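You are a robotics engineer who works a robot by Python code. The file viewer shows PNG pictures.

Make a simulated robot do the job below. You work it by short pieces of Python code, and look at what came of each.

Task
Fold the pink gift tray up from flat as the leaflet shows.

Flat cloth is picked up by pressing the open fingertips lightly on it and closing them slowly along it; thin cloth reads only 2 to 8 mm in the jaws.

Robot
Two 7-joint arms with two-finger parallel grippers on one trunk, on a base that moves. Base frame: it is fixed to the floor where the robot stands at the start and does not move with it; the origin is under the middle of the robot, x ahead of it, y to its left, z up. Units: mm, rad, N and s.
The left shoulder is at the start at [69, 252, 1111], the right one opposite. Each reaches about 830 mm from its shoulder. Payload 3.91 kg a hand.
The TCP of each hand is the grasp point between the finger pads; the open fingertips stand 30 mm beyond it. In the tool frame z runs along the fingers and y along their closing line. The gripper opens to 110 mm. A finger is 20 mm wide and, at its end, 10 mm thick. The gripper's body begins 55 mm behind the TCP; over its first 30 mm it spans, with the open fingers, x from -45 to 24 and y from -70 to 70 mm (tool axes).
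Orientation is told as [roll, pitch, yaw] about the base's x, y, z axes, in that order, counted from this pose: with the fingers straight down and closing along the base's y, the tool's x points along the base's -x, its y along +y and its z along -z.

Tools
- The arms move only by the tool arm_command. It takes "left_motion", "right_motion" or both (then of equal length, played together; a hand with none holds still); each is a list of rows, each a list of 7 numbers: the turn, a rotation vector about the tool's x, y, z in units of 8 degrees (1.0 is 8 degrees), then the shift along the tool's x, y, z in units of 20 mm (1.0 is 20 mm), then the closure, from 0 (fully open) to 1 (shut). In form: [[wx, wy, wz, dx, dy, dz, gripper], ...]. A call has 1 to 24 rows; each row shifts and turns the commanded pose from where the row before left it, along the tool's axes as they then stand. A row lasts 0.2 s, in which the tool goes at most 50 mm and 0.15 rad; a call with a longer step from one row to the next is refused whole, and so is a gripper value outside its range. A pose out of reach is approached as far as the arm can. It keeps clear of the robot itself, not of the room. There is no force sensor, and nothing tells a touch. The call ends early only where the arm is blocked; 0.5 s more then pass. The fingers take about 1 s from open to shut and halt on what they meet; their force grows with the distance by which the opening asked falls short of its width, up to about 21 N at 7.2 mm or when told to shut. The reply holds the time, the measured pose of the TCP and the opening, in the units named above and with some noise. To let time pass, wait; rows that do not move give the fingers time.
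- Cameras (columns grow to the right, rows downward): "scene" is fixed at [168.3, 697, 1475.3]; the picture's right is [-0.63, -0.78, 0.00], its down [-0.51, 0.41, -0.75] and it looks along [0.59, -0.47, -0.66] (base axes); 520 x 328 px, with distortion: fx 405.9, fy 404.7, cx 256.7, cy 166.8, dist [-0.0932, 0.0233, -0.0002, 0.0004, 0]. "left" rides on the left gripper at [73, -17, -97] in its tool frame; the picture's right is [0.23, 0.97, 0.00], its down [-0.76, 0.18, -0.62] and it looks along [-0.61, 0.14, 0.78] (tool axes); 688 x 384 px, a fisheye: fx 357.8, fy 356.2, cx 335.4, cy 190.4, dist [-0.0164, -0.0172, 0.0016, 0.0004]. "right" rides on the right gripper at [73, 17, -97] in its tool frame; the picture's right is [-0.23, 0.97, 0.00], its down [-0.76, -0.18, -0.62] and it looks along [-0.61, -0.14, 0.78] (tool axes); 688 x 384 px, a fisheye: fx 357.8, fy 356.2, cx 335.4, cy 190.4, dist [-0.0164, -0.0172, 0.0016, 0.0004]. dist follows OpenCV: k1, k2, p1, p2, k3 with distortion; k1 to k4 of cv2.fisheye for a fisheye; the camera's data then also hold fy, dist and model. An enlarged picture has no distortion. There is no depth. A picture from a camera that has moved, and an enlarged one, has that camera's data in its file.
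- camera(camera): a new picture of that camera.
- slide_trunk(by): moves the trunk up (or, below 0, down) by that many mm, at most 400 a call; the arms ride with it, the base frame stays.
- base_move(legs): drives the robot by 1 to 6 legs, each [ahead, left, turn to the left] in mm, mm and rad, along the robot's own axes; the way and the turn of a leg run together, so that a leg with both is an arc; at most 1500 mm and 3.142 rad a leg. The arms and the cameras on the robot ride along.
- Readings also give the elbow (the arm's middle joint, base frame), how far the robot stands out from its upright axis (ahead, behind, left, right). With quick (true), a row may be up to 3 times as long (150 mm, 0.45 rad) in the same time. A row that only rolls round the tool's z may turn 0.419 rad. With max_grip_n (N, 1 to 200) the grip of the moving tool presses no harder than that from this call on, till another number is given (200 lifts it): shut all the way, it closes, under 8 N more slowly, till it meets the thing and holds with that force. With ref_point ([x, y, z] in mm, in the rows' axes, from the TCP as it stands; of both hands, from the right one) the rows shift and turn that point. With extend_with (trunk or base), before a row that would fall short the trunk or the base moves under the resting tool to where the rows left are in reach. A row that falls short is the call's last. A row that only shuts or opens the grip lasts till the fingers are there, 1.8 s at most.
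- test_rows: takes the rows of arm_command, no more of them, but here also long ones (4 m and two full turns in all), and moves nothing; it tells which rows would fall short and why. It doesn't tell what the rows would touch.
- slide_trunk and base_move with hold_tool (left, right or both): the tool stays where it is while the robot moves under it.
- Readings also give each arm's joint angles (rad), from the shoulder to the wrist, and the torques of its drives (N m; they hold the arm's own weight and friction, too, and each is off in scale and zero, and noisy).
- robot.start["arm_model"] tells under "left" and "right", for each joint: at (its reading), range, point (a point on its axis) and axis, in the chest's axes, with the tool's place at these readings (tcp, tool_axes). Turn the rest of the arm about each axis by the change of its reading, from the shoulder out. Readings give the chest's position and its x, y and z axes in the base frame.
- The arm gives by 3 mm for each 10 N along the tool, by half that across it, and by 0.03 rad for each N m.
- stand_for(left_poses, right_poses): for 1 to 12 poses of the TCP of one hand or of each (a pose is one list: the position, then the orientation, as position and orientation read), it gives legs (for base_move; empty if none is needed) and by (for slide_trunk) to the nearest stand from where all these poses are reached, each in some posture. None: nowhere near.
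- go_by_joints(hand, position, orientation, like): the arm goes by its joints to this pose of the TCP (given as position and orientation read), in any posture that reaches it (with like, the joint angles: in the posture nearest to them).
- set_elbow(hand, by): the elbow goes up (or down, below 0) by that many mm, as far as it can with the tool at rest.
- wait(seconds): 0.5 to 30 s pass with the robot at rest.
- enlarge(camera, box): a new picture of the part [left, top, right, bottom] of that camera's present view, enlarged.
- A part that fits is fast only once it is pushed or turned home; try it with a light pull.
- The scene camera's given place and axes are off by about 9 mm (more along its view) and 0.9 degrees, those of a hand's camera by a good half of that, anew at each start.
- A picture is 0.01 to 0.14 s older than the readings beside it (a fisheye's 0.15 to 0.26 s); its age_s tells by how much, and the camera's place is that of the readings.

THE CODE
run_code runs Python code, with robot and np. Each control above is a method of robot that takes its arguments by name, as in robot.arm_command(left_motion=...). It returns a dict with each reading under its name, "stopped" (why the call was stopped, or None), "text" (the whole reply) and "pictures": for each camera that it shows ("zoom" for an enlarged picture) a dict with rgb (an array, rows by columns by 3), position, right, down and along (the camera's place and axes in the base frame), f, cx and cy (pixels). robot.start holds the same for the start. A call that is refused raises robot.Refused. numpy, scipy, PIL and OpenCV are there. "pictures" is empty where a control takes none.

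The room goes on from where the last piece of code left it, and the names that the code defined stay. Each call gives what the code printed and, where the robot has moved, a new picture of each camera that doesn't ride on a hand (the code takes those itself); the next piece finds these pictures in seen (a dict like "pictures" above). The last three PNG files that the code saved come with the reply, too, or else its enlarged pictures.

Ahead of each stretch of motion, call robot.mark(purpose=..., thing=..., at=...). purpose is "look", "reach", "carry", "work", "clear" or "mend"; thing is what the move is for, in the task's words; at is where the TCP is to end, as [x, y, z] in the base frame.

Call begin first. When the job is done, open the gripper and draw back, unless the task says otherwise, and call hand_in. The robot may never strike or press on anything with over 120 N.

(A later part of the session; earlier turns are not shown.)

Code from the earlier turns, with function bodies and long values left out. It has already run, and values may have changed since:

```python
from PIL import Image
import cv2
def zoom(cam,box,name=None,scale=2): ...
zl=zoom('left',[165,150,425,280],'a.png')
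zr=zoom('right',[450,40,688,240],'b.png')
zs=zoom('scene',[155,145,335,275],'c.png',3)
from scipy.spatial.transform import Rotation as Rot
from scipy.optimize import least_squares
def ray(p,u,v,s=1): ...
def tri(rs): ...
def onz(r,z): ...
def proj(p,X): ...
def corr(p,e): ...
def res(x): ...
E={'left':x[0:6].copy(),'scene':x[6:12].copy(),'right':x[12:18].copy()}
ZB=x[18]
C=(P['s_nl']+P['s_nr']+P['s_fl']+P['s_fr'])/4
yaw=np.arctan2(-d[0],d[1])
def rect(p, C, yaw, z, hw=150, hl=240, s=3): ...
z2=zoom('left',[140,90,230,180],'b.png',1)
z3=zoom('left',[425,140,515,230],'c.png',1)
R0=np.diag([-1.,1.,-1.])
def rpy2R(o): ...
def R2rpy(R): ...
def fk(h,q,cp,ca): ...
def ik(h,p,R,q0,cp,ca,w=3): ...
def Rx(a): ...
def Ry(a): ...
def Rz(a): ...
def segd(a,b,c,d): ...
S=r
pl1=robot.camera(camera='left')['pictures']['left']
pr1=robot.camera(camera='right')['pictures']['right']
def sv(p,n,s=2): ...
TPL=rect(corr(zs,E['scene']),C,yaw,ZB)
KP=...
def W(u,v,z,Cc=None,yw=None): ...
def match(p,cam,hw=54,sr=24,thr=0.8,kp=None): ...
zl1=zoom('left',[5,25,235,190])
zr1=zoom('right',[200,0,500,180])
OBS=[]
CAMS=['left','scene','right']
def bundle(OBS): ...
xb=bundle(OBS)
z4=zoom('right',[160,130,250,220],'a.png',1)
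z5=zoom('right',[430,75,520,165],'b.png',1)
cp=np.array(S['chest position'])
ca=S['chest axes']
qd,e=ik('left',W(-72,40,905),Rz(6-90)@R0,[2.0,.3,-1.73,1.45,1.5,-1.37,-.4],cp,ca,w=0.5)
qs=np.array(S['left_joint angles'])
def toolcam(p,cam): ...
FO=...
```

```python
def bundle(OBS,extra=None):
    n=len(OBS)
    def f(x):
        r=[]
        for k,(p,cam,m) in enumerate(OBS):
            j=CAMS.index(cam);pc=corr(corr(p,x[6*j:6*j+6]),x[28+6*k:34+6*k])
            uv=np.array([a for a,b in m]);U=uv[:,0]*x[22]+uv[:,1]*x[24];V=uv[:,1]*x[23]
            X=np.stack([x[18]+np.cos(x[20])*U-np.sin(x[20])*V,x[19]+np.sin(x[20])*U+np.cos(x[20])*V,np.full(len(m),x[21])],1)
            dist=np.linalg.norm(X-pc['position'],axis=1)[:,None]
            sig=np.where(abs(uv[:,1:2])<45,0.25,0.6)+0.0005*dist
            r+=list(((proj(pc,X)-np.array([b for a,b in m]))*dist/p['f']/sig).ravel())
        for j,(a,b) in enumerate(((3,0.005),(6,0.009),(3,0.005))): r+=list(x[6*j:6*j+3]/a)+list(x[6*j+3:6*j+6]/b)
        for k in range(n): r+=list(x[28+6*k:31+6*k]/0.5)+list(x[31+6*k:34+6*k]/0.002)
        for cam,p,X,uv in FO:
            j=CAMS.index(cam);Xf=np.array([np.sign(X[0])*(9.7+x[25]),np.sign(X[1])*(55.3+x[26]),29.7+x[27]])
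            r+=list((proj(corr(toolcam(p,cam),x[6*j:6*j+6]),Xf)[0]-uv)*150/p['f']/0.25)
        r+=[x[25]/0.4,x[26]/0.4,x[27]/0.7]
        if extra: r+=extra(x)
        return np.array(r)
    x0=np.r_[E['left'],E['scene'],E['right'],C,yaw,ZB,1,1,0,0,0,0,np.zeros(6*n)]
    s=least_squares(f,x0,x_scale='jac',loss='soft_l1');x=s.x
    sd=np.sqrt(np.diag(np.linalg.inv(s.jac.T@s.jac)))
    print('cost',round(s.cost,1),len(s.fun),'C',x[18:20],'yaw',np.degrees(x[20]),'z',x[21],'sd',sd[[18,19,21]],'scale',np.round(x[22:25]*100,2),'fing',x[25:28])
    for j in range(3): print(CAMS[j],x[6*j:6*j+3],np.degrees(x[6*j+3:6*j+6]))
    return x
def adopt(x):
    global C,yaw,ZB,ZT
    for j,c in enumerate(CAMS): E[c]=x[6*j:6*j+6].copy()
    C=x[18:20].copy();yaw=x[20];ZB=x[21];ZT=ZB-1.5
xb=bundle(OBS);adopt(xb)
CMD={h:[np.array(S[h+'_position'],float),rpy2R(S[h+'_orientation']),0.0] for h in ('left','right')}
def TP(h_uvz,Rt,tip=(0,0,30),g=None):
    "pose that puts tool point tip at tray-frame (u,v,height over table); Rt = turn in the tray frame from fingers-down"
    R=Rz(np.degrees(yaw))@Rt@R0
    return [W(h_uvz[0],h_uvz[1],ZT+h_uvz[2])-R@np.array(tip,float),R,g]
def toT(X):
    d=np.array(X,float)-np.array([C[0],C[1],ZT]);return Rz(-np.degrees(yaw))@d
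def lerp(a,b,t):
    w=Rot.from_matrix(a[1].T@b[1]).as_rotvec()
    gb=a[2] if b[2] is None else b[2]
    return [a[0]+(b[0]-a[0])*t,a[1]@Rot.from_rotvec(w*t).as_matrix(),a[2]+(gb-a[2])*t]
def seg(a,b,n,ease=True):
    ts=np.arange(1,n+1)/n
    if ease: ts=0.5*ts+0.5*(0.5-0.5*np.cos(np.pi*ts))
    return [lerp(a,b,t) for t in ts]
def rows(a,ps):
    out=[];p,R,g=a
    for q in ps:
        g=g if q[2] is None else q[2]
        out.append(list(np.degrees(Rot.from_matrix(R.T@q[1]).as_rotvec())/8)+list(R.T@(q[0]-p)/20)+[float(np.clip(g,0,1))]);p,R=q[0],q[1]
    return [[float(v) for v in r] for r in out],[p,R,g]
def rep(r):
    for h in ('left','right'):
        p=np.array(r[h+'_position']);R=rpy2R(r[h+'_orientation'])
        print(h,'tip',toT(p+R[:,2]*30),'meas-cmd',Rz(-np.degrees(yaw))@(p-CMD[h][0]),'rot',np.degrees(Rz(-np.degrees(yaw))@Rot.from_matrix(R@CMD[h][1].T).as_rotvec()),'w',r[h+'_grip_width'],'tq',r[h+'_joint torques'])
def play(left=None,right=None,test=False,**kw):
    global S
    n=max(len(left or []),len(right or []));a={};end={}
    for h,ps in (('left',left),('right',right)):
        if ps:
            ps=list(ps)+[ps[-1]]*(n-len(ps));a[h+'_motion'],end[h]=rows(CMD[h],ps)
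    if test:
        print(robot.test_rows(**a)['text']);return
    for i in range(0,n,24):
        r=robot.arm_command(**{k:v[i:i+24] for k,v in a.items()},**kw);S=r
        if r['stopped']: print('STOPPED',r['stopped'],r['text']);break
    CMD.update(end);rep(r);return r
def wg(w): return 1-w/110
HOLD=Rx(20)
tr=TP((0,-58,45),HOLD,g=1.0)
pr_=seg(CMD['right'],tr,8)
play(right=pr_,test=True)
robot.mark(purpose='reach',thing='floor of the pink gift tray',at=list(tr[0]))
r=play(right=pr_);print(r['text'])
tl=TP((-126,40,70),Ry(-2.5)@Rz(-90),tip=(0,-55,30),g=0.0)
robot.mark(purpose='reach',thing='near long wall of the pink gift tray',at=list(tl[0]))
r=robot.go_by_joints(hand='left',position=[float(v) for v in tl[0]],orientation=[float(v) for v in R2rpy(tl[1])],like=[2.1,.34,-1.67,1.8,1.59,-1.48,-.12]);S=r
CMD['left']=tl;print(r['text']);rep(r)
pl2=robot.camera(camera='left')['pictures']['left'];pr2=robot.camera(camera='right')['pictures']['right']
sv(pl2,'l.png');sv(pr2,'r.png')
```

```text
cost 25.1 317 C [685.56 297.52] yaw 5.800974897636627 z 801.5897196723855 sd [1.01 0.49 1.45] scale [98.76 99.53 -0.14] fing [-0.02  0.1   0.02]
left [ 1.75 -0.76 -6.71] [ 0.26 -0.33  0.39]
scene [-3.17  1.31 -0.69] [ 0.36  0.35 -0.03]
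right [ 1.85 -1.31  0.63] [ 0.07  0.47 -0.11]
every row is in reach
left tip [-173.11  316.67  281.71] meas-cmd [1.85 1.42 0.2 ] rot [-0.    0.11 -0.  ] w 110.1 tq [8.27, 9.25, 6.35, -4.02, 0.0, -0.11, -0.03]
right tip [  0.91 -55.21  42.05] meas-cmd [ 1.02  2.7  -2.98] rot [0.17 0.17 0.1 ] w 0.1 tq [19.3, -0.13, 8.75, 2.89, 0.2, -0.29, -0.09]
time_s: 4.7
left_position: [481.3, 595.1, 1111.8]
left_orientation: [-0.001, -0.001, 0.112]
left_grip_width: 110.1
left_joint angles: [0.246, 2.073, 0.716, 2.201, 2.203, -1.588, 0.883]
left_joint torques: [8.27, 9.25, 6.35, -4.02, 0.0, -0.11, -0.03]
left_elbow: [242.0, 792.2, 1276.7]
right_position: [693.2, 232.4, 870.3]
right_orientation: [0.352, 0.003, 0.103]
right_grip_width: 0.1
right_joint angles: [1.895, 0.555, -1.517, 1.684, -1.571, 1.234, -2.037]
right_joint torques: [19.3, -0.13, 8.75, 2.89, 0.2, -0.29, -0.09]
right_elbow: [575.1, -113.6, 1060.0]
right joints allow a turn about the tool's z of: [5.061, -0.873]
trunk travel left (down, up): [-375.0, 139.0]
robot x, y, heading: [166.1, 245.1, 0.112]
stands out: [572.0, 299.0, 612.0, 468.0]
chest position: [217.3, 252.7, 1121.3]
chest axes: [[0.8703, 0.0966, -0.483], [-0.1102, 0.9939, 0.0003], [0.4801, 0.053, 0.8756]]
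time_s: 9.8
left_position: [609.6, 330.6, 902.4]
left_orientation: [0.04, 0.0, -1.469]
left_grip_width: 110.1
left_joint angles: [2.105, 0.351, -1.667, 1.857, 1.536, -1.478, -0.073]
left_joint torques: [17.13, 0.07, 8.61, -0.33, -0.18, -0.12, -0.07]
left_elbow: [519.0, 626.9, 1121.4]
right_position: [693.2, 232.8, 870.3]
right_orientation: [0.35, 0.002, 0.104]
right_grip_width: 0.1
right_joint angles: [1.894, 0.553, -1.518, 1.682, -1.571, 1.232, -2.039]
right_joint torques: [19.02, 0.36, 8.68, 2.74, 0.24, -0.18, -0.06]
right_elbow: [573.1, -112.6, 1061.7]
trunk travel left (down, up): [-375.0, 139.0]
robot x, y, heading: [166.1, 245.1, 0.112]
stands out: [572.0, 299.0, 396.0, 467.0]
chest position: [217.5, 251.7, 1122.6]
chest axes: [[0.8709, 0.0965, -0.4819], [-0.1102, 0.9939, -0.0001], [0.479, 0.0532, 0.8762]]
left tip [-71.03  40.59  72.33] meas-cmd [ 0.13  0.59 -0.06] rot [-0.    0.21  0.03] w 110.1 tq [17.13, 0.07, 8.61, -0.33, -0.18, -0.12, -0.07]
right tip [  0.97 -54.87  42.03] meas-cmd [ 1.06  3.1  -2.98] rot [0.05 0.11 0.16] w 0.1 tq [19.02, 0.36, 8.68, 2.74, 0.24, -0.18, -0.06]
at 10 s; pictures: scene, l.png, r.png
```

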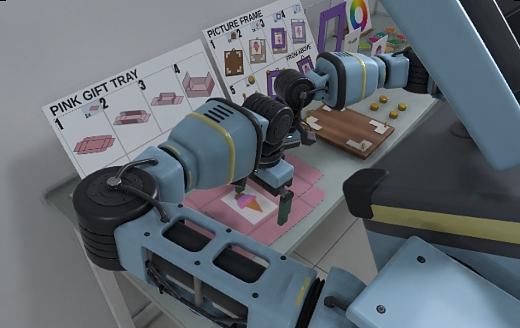

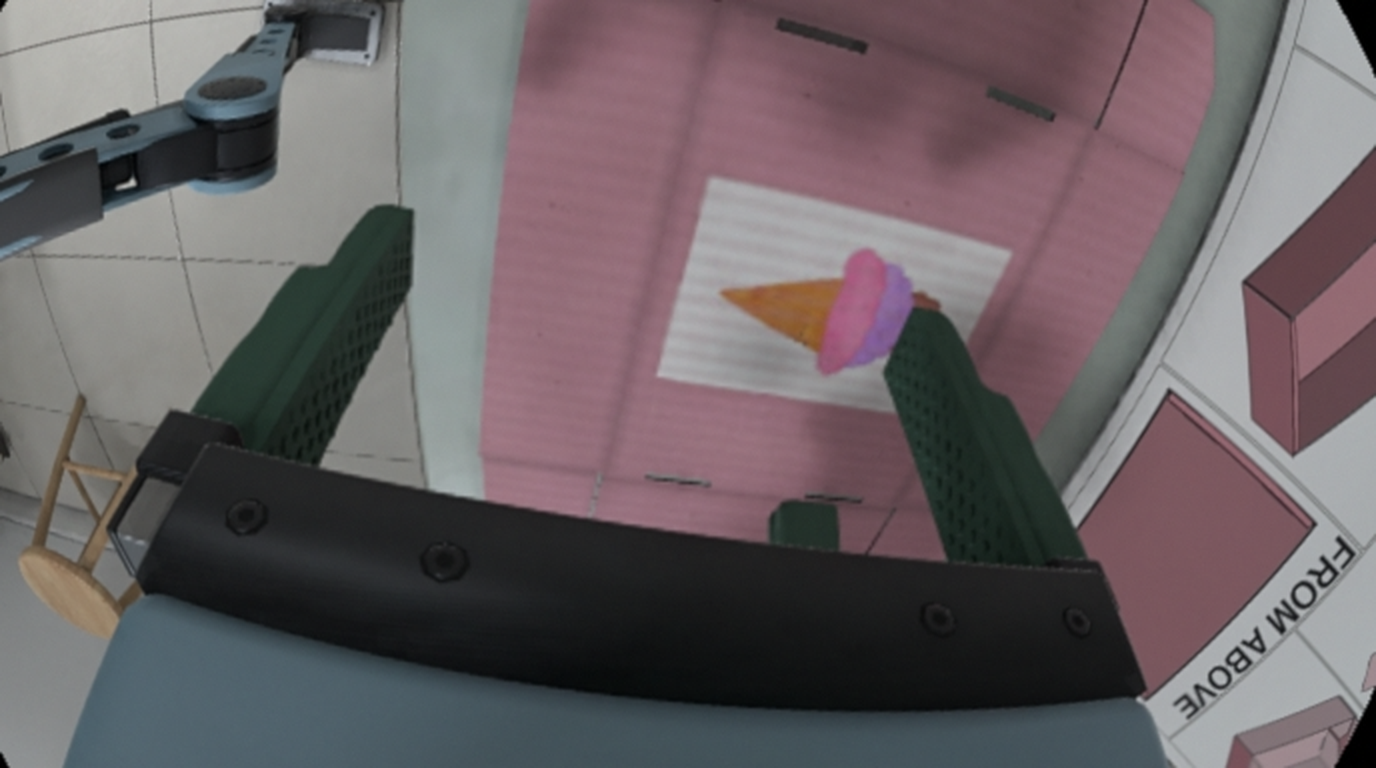

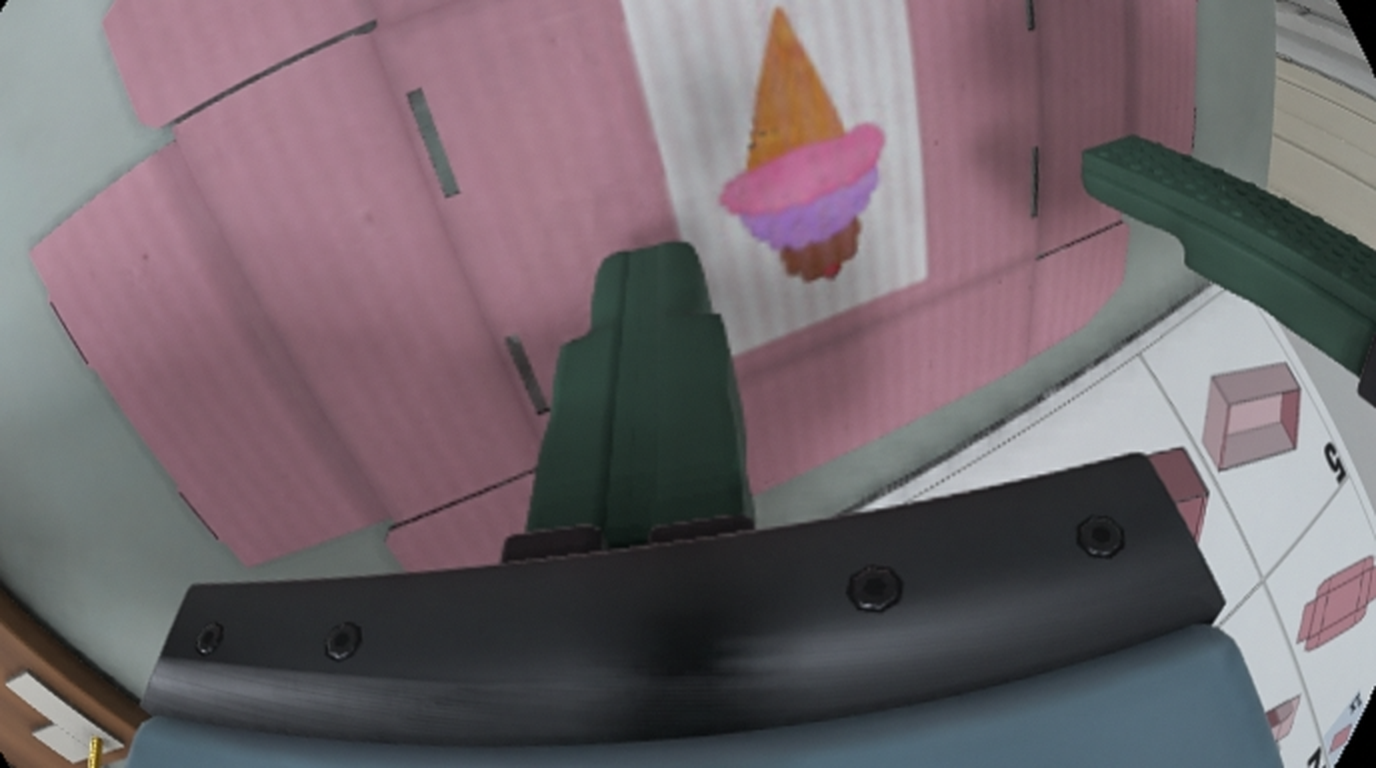

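```python
KP2=KP+[(-119,95),(-119,-95),(119,95),(119,-95)]
for p,cam in ((pl2,'left'),(pr2,'right')):
    m=match(p,cam);print(cam,len(m));OBS.append((p,cam,m))
xb=bundle(OBS);adopt(xb)
r=robot.camera(camera='left');print(r['text'][:600])
a=rect(corr(pl2,E['left']),C,yaw,ZB);b=rect(corr(pr2,E['right']),C,yaw,ZB)
Image.fromarray(a).save('a.png');Image.fromarray(b).save('b.png')
```

```text
left 8
right 6
cost 35.4 357 C [686.33 297.89] yaw 5.801484759038606 z 799.8267149356865 sd [0.62 0.4  1.11] scale [98.93 99.66 -0.14] fing [-0.07 -0.2  -0.06]
left [ 1.55 -0.8  -5.92] [ 0.26 -0.26  0.4 ]
scene [-3.52  2.   -0.73] [ 0.34  0.32 -0.03]
right [ 1.87 -1.42  1.43] [ 0.05  0.47 -0.1 ]
taken
at 10 s; pictures: a.png, b.png
```

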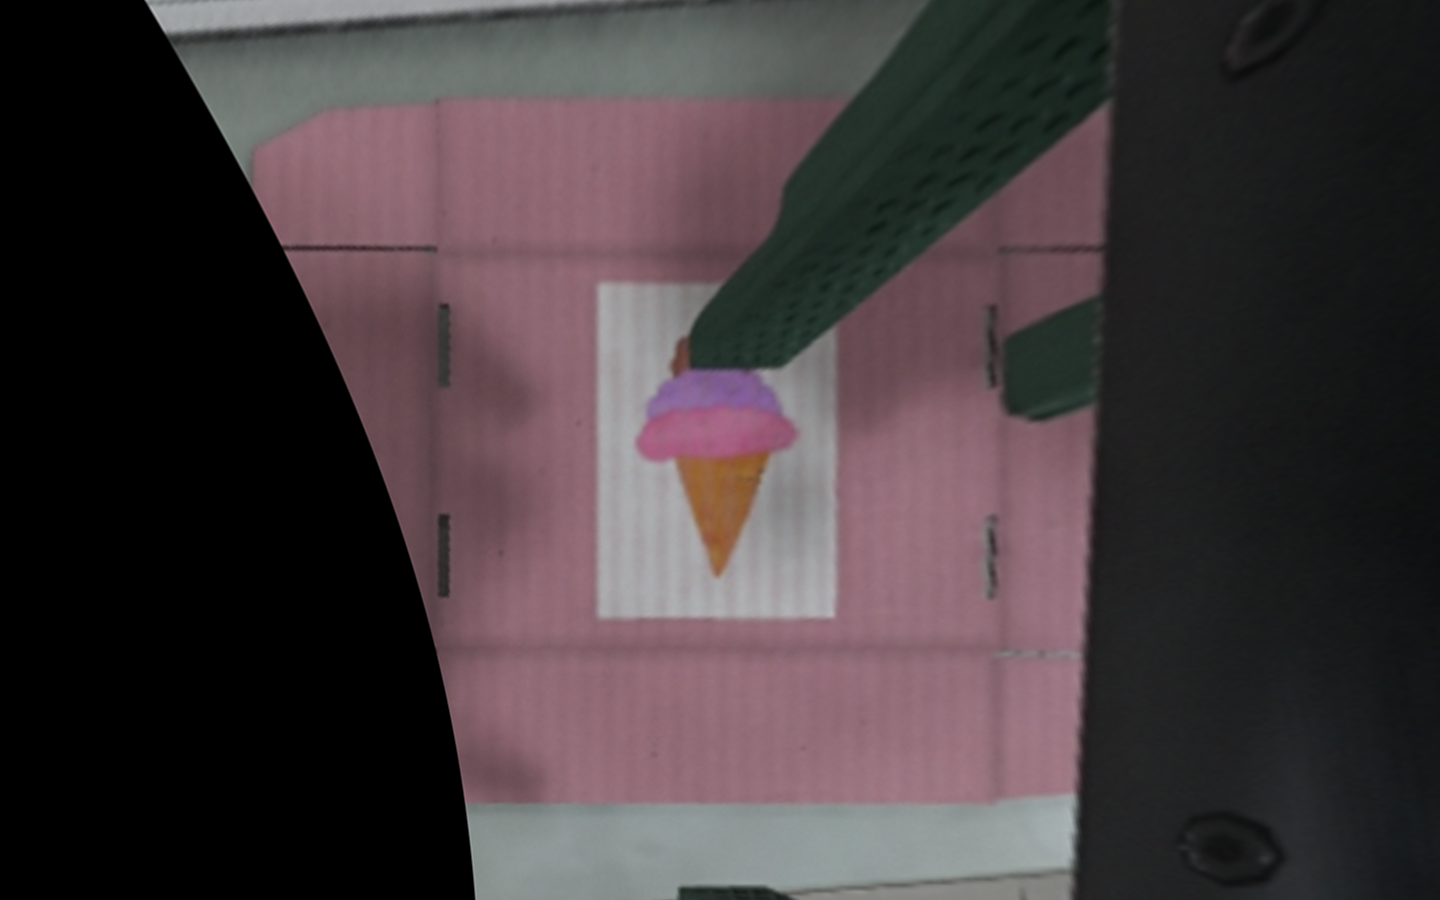

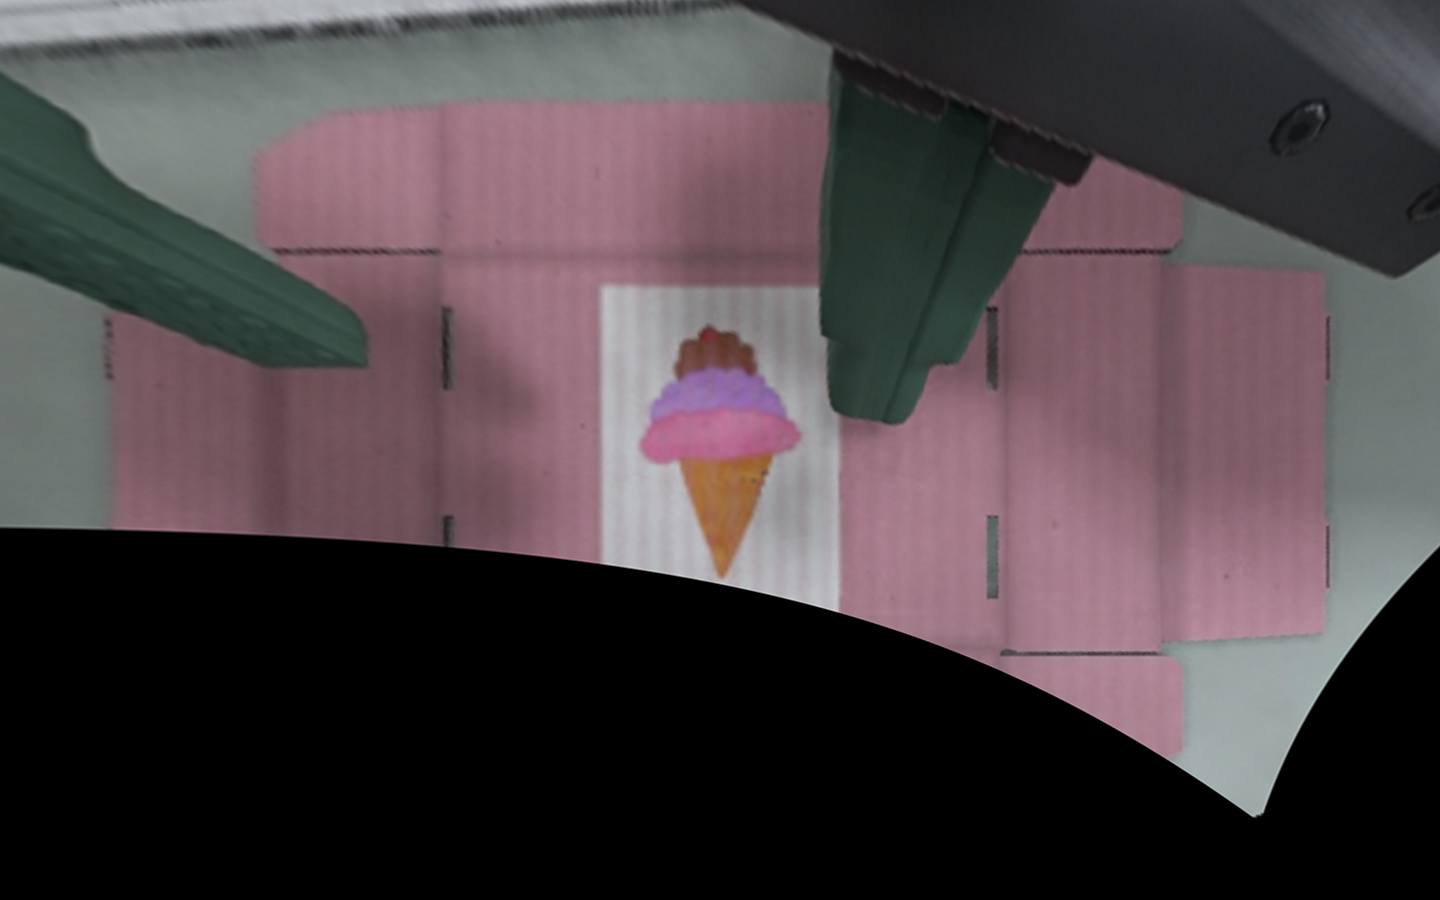

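```python
def sync(h):
    CMD[h]=[np.array(S[h+'_position'],float),rpy2R(S[h+'_orientation']),CMD[h][2]]
CMD['right'][0]=np.array([693.2,232.6,870.3])
NW=Ry(-2.5)@Rz(-90);NT=(0,-55,30)
tl=TP((-122.5,40,4),NW,NT,0.0);tr=TP((0,-55,8),HOLD,g=1.0)
robot.mark(purpose='reach',thing='near long wall of the pink gift tray',at=list(tl[0]))
r=play(left=seg(CMD['left'],tl,5),right=seg(CMD['right'],tr,5))
print(r['chest position'])
pl3=robot.camera(camera='left')['pictures']['left'];pr3=robot.camera(camera='right')['pictures']['right']
sv(pl3,'l.png');sv(pr3,'r.png')
for p,cam in ((pl3,'left'),(pr3,'right')):
    m=match(p,cam);print(cam,len(m));OBS.append((p,cam,m))
xb=bundle(OBS)
```

```text
left tip [-66.92  38.9    5.8 ] meas-cmd [ 0.71 -1.1  -0.6 ] rot [-0.    0.15  0.03] w 110.1 tq [16.16, 0.64, 8.75, 0.6, -0.14, 0.05, -0.03]
right tip [  0.9  -55.84   8.69] meas-cmd [ 0.99 -0.87  0.68] rot [0.05 0.11 0.16] w 0.1 tq [18.93, 1.0, 8.33, 3.64, 0.16, -0.34, -0.04]
[217.5, 252.5, 1119.2]
left 4
right 4
cost 38.6 385 C [686.58 298.11] yaw 5.802727010767066 z 799.4138224386242 sd [0.47 0.35 0.93] scale [99.01 99.7  -0.16] fing [-0.07 -0.2  -0.21]
left [ 1.39 -0.67 -6.11] [ 0.26 -0.21  0.4 ]
scene [-3.52  2.3  -0.93] [ 0.34  0.31 -0.02]
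right [ 1.9  -1.35  1.41] [ 0.05  0.46 -0.1 ]
at 11 s; pictures: scene, l.png, r.png
```

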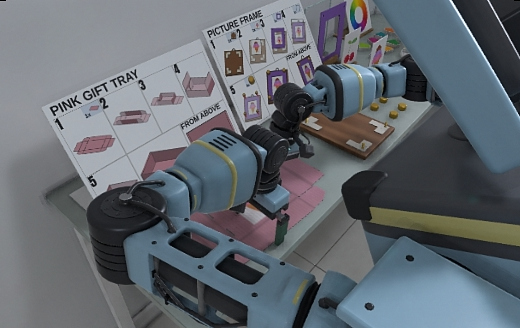

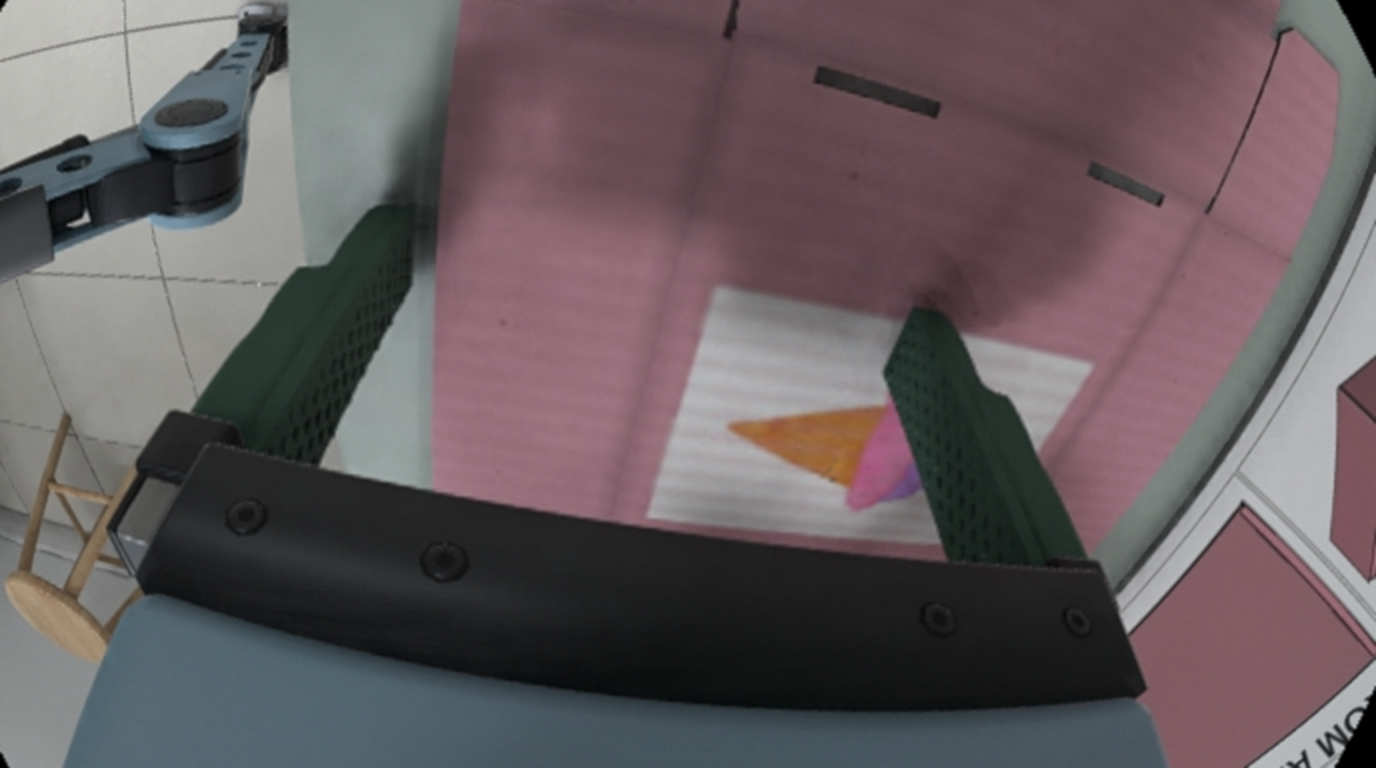

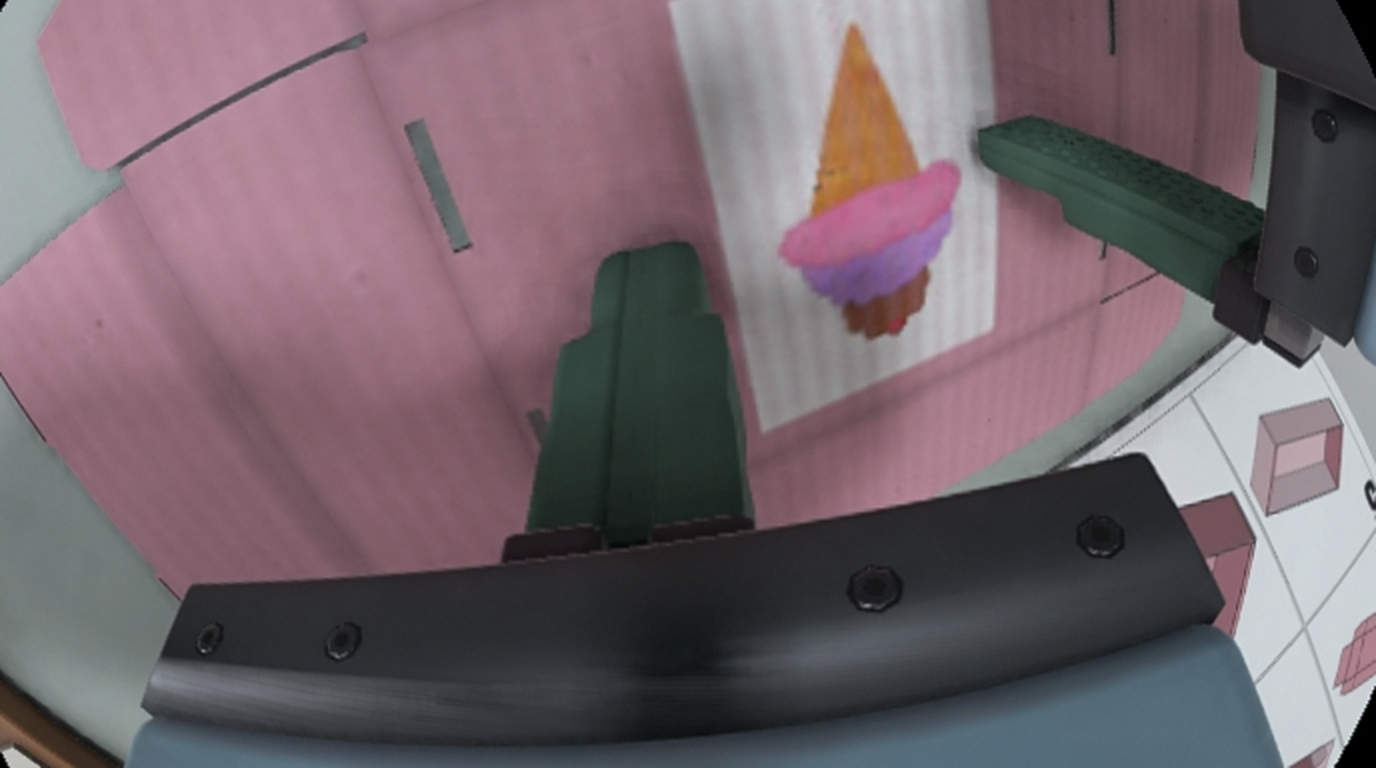

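```python
adopt(xb)
def force(h,r,r0,tip=(0,0,30)):
    cp=np.array(r['chest position']);ca=r['chest axes'];q=np.array(r[h+'_joint angles'])
    def P(q):
        p,R,_=fk(h,q,cp,ca);return (p+R@np.array(tip,float))/1000
    J=np.array([(P(q+1e-4*np.eye(7)[i])-P(q))/1e-4 for i in range(7)])
    w=1/np.array([.6,.6,.4,.4,.08,.08,.05]);dt=np.array(r[h+'_joint torques'])-np.array(r0[h+'_joint torques'])
    F=np.linalg.lstsq(J*w[:,None],-dt*w,rcond=None)[0]
    return Rz(-np.degrees(yaw))@F
def pt(h,tip,r=None):
    r=r or S;return toT(np.array(r[h+'_position'])+rpy2R(r[h+'_orientation'])@np.array(tip,float))
Sfree=S
tl=TP((-122.5,40,-1.0),NW,NT,0.0);tr=TP((0,-55,0),HOLD,g=1.0)
robot.mark(purpose='work',thing='near long wall of the pink gift tray',at=list(tl[0]))
r=play(left=seg(CMD['left'],tl,3),right=seg(CMD['right'],tr,3))
print(pt('left',NT),force('left',r,Sfree,NT),force('right',r,Sfree),r['chest position'])
z=zoom('left',[160,70,260,170],'a.png',1)
```

```text
left tip [-67.15  41.13   4.4 ] meas-cmd [0.69 1.19 3.02] rot [-0.11  0.55  0.03] w 109.9 tq [13.91, -0.84, 6.38, 0.19, -0.01, 0.11, -0.02]
right tip [  1.27 -56.6    7.01] meas-cmd [ 1.26 -1.62  7.  ] rot [ 0.05 -0.11  0.27] w 0.1 tq [14.7, 0.27, 5.94, 2.6, -0.16, -0.14, -0.17]
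[-122.12   41.1     2.53] [1.76 0.35 6.4 ] [-1.04 -1.6   8.54] [217.2, 251.9, 1118.7]
at 12 s; pictures: scene, a.png
```

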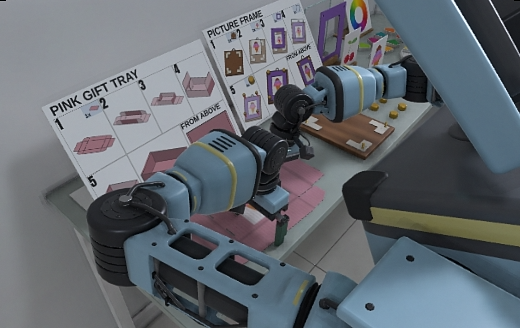

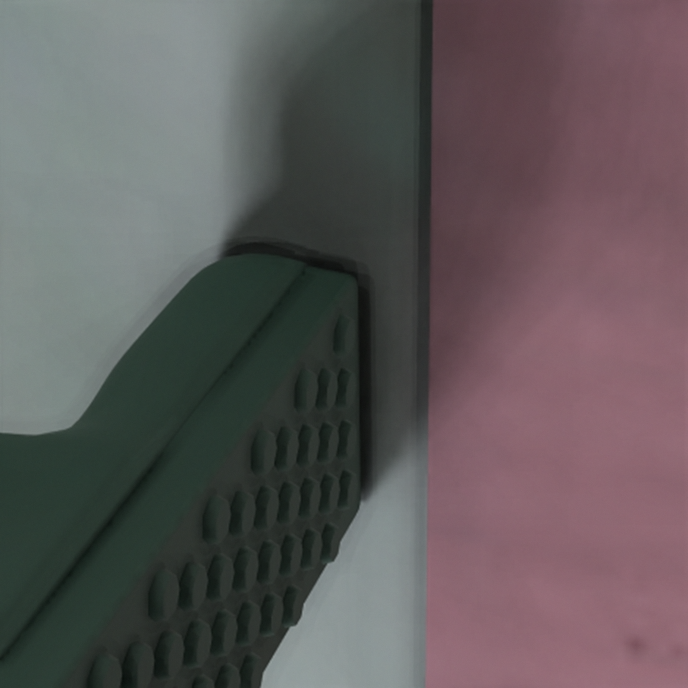

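```python
xb=bundle(OBS,extra=lambda x:[(x[21]-801.6)/0.15]);adopt(xb);ZB=801.6;ZT=800.1
zc=corr(z,E['left'])
print('edge',toT(onz(ray(zc,430,280),ZB)),toT(onz(ray(zc,428,500),ZB)),'pad',toT(onz(ray(zc,358,277),ZT+.3)),toT(onz(ray(zc,359,505),ZT+.3)),pt('left',NT))
print('cmd pad',toT(CMD['left'][0]+CMD['left'][1]@np.array(NT)))
```

```text
cost 40.8 386 C [686.35 297.94] yaw 5.773227523119138 z 801.5587293688075 sd [0.49 0.37 0.16] scale [98.97 99.66 -0.17] fing [-0.04 -0.02 -1.61]
left [ 1.43  0.21 -7.71] [ 0.24 -0.23  0.41]
scene [-3.53  1.34 -1.82] [ 0.38  0.32 -0.  ]
right [ 1.92 -0.46 -0.23] [ 0.03  0.46 -0.09]
edge [-117.11   50.49    1.5 ] [-117.06   32.25    1.5 ] pad [-122.34   49.07    0.3 ] [-122.46   29.98    0.3 ] [-121.89   41.19    0.35]
cmd pad [-122.27   40.09   -3.19]
at 12 s; pictures: none, as the robot has not moved
```

```python
UH=66.3
def arc(side,R,th,h0=0.3,hh=1.0):
    "point of a long wall at radius R, wall angle th; side -1 near, +1 far"
    t=np.radians(th);d=h0-hh
    return side*(UH+R*np.cos(t)-d*np.sin(t)),hh+R*np.sin(t)+d*np.cos(t)
ps=[TP((-119.5,40.5,-1.5),NW,NT,0.0),TP((-117,40.5,-1.2),NW,NT,0.0),TP((-115.6,40.5,-1.0),NW,NT,0.0),TP((-115.4,40.5,-0.5),NW,NT,0.0)]
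for th in (1,3,6,9,12,14):
    u,h=arc(-1,49.1,th);ps.append(TP((u,40.5,h),NW,NT,0.0))
Sc=S
r=play(left=ps)
print(pt('left',NT),force('left',r,Sfree,NT))
z=zoom('left',[160,70,260,170],'a.png',1)
pl4=robot.camera(camera='left')['pictures']['left'];pr4=robot.camera(camera='right')['pictures']['right']
sv(pl4,'l.png');sv(pr4,'r.png')
```

```text
left tip [-60.2   40.83  15.23] meas-cmd [-1.08  0.36  0.63] rot [-0.06 -0.08  0.  ] w 110.0 tq [16.93, -0.01, 8.67, 0.09, 0.04, -0.09, -0.08]
right tip [  1.98 -56.38   4.72] meas-cmd [ 1.67 -1.56  6.9 ] rot [ 0.05 -0.11  0.16] w 0.1 tq [15.31, 0.62, 5.64, 2.53, -0.02, 0.11, -0.02]
[-115.14   40.83   12.76] [ 0.48 -0.58 -1.33]
at 14 s; pictures: scene, a.png, l.png, r.png
```

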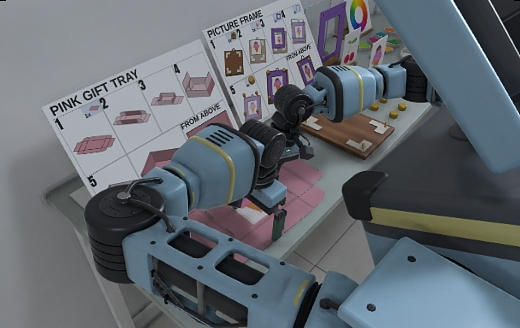

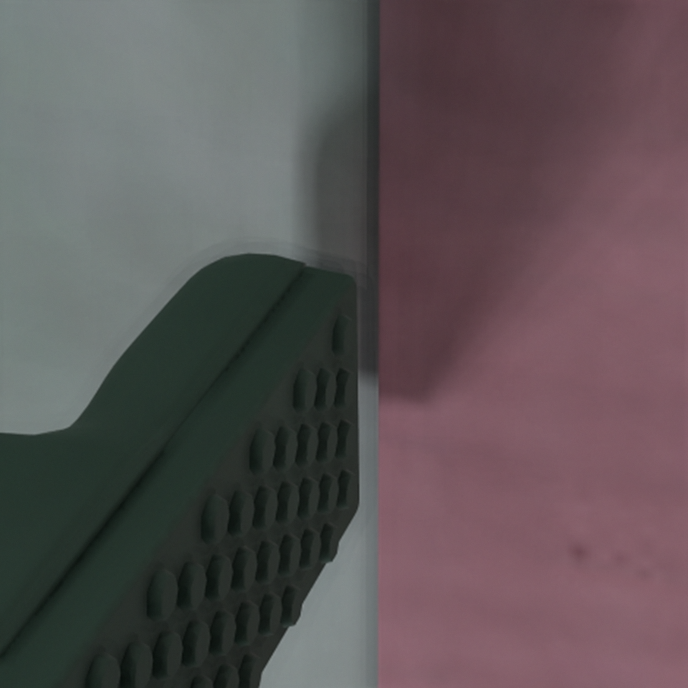

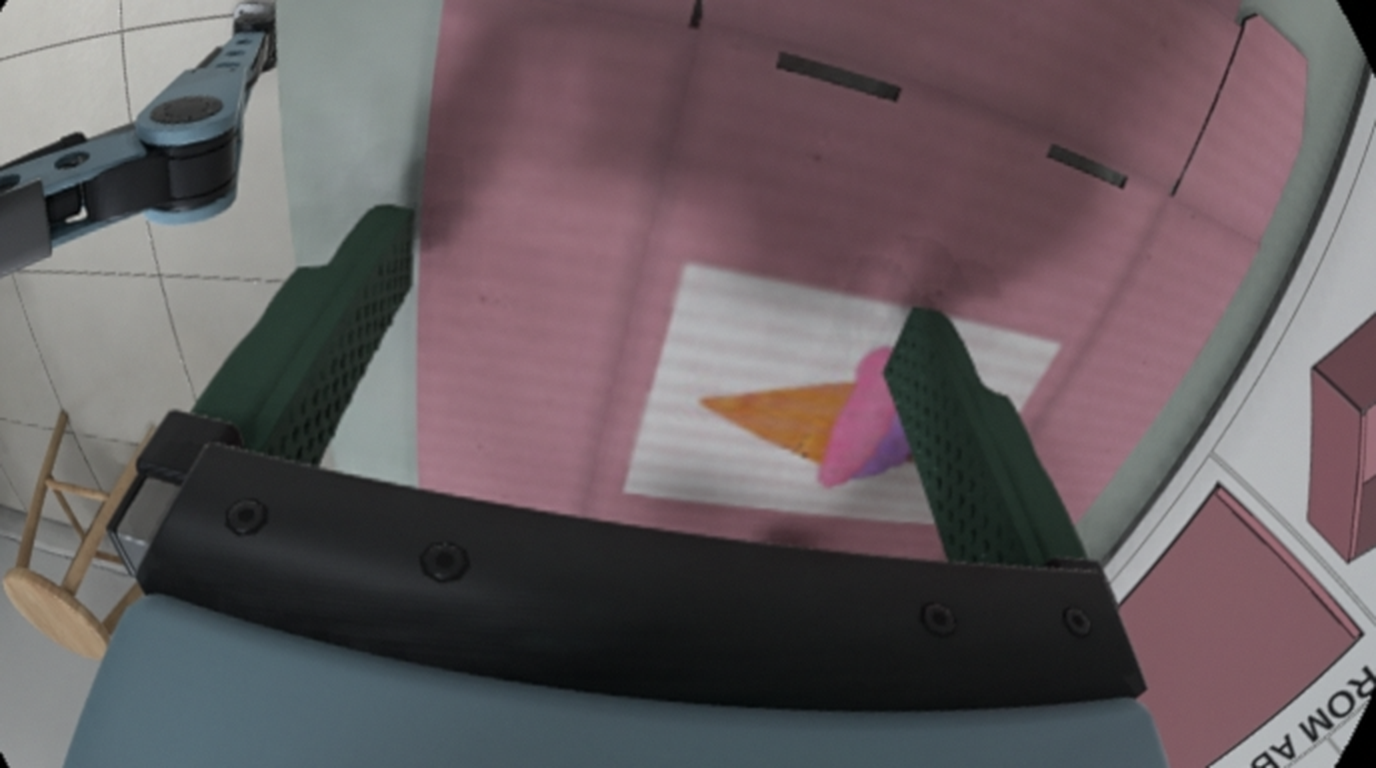

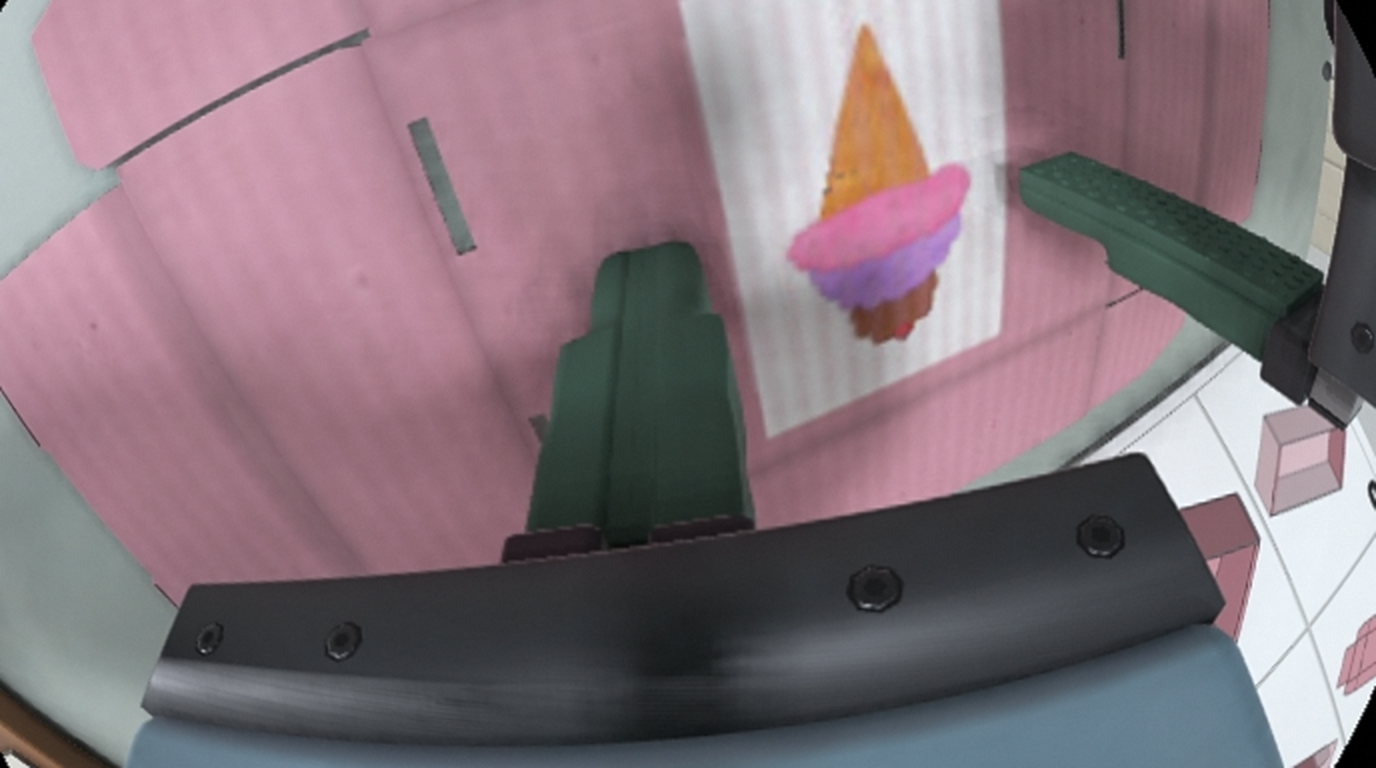

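```python
zc=corr(z,E['left'])
print('edge',toT(onz(ray(zc,380,100),ZB)),toT(onz(ray(zc,379,600),ZB)))
def locate(p,cam,kp=None,**k):
    m=match(p,cam,kp=kp,**k);pc=corr(p,E[cam])
    A=np.array([a for a,b in m])*[.9897,.9966];B=np.array([toT(onz(ray(pc,*b),ZB))[:2] for a,b in m])
    a0,b0=A.mean(0),B.mean(0);H=(A-a0).T@(B-b0);th=np.arctan2(H[0,1]-H[1,0],H[0,0]+H[1,1])
    R2=np.array([[np.cos(th),-np.sin(th)],[np.sin(th),np.cos(th)]]);t=b0-R2@a0
    print(cam,len(m),'shift',t,'turn',round(np.degrees(th),2),'rms',np.round(np.sqrt(((A@R2.T+t-B)**2).mean()),2));return t,th
for p,c in ((pl3,'left'),(pl4,'left'),(pr3,'right'),(pr4,'right')): locate(p,c)
z6=zoom('right',[20,0,220,110],'b.png',1.5 and 2)
```

```text
edge [-115.18   57.83    1.5 ] [-115.45   13.98    1.5 ]
left 4 shift [-1.06  0.78] turn -0.01 rms 0.66
left 5 shift [0.86 0.12] turn -0.25 rms 0.5
right 4 shift [-0.23 -0.24] turn 0.04 rms 0.43
right 4 shift [1.48 0.18] turn -0.25 rms 0.38
at 14 s; pictures: b.png
```

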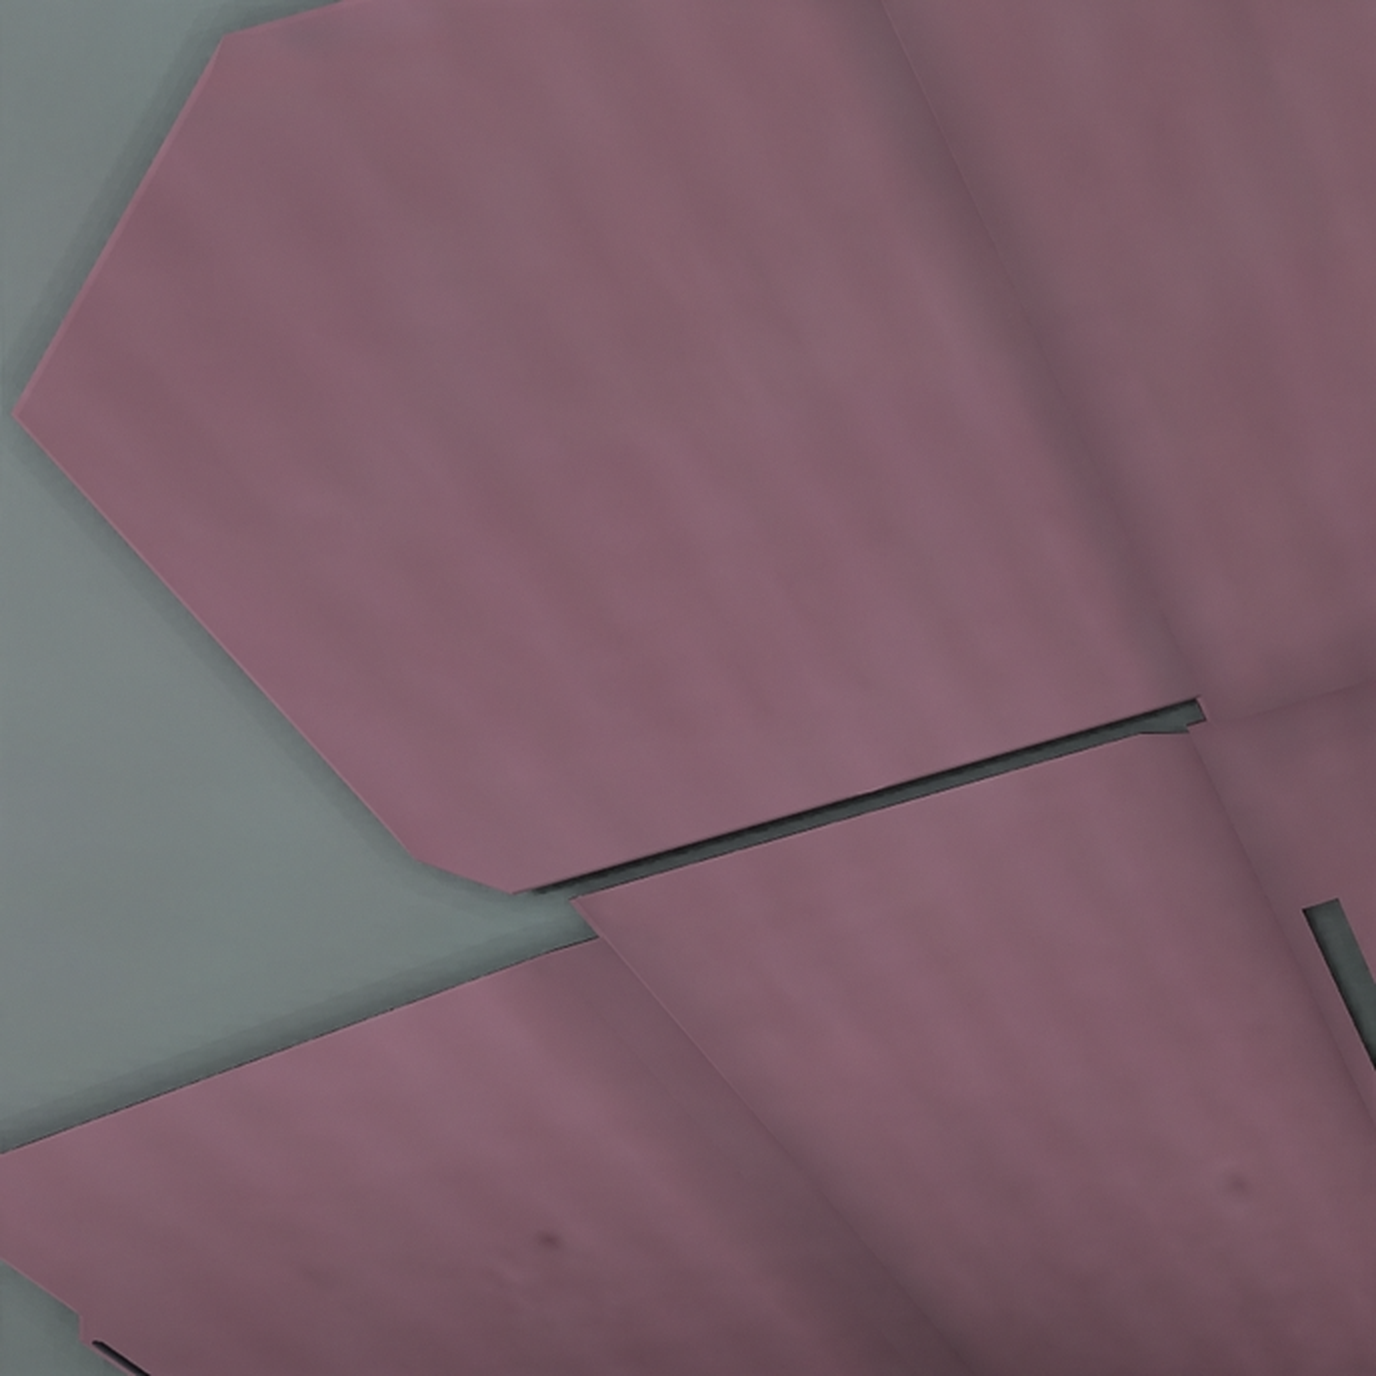

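```python
def shift(du,dv,dth=0):
    global C,yaw
    C=W(du,dv,0)[:2];yaw=yaw+np.radians(dth)
shift(1.7,0.1,-0.27)
tr=[CMD['right'][0]+np.array([0,0,-8.]),CMD['right'][1],1.0]
ps=[TP((-119.5,40.5,8),NW,NT,0.0),TP((-120.5,40.5,2),NW,NT,0.0),TP((-120,40.5,-2.5),NW,NT,0.0),TP((-118,40.5,-2.5),NW,NT,0.0),TP((-115.5,40.5,-2.5),NW,NT,0.0),TP((-113.5,40.5,-2),NW,NT,0.0)]
robot.mark(purpose='mend',thing='near long wall of the pink gift tray',at=list(ps[-1][0]))
r=play(left=ps,right=seg(CMD['right'],tr,3))
print(pt('left',NT),force('left',r,Sfree,NT),force('right',r,Sfree),r['chest position'])
z=zoom('left',[160,70,260,170],'a.png',1)
pl5=robot.camera(camera='left')['pictures']['left'];pr5=robot.camera(camera='right')['pictures']['right']
locate(pl5,'left');locate(pr5,'right')
```

```text
left tip [-63.23  41.29   1.91] meas-cmd [-4.21  0.73  1.53] rot [0.11 0.9  0.22] w 110.0 tq [17.38, 1.9, 7.35, -1.06, -1.49, 0.19, 0.0]
right tip [  0.27 -55.97   3.38] meas-cmd [ 1.21 -1.21 13.5 ] rot [ 0.4  -0.51  0.16] w 0.1 tq [10.55, 1.5, 0.95, 1.5, -0.38, 0.76, -0.06]
[-118.21   41.09    0.37] [-5.23 -0.16  4.51] [-0.3  -0.86 18.98] [216.3, 251.3, 1119.1]
left 5 shift [1.7  0.65] turn 0.45 rms 0.83
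right 4 shift [0.92 0.64] turn -0.5 rms 0.85
at 16 s; pictures: scene, a.png
```

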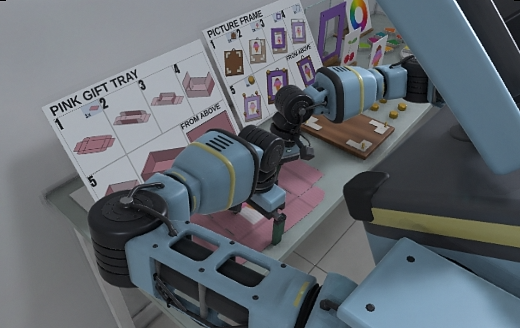

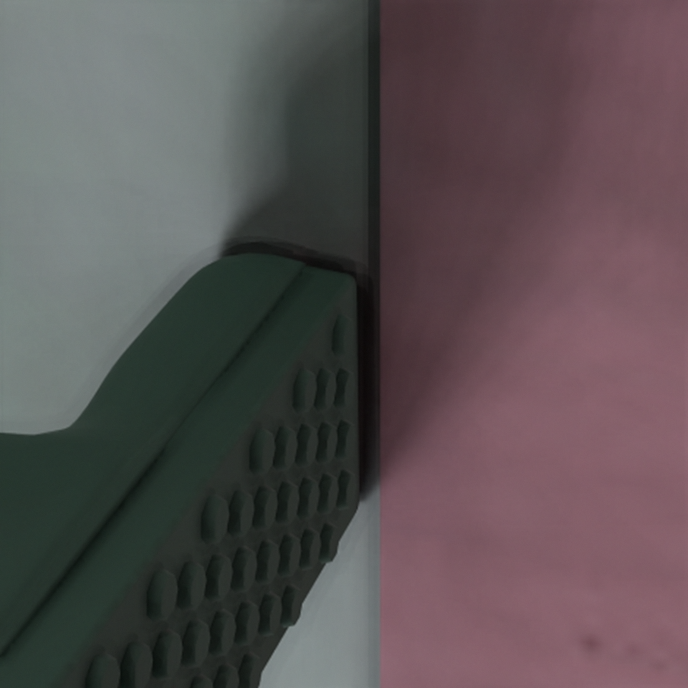

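```python
zc=corr(z,E['left'])
print('edge',toT(onz(ray(zc,380,100),ZB)),toT(onz(ray(zc,379,600),ZB)),'pad',toT(onz(ray(zc,358,277),ZT+.4)),toT(onz(ray(zc,358,277),ZT+1.9)))
r=robot.wait(seconds=1.0);S=r;rep(r)
print(pt('left',NT),force('left',r,Sfree,NT),force('right',r,Sfree),r['chest position'])
z=zoom('left',[180,85,240,145],'a.png',1)
pl5=robot.camera(camera='left')['pictures']['left'];pr5=robot.camera(camera='right')['pictures']['right']
locate(pl5,'left');locate(pr5,'right')
Image.fromarray(rect(corr(pl5,E['left']),C,yaw,ZB)).save('b.png')
```

```text
edge [-116.77   62.92    1.5 ] [-116.88   22.1     1.5 ] pad [-118.58   49.13    0.4 ] [-118.18   49.91    1.9 ]
left tip [-63.22  41.39   1.91] meas-cmd [-4.2   0.83  1.53] rot [0.11 0.9  0.22] w 110.0 tq [17.14, 1.81, 7.43, -1.56, -1.58, 0.21, -0.01]
right tip [  0.27 -55.97   3.38] meas-cmd [ 1.21 -1.21 13.5 ] rot [ 0.4  -0.51  0.16] w 0.1 tq [9.9, 1.25, 0.59, 1.78, -0.35, 0.71, -0.05]
[-118.2    41.19    0.37] [-5.66 -0.12  4.81] [-0.2  -1.6  20.23] [216.3, 251.3, 1119.1]
left 5 shift [0.58 0.72] turn 0.32 rms 0.68
right 3 shift [0.4  0.18] turn -0.01 rms 0.54
at 17 s; pictures: scene, a.png, b.png
```

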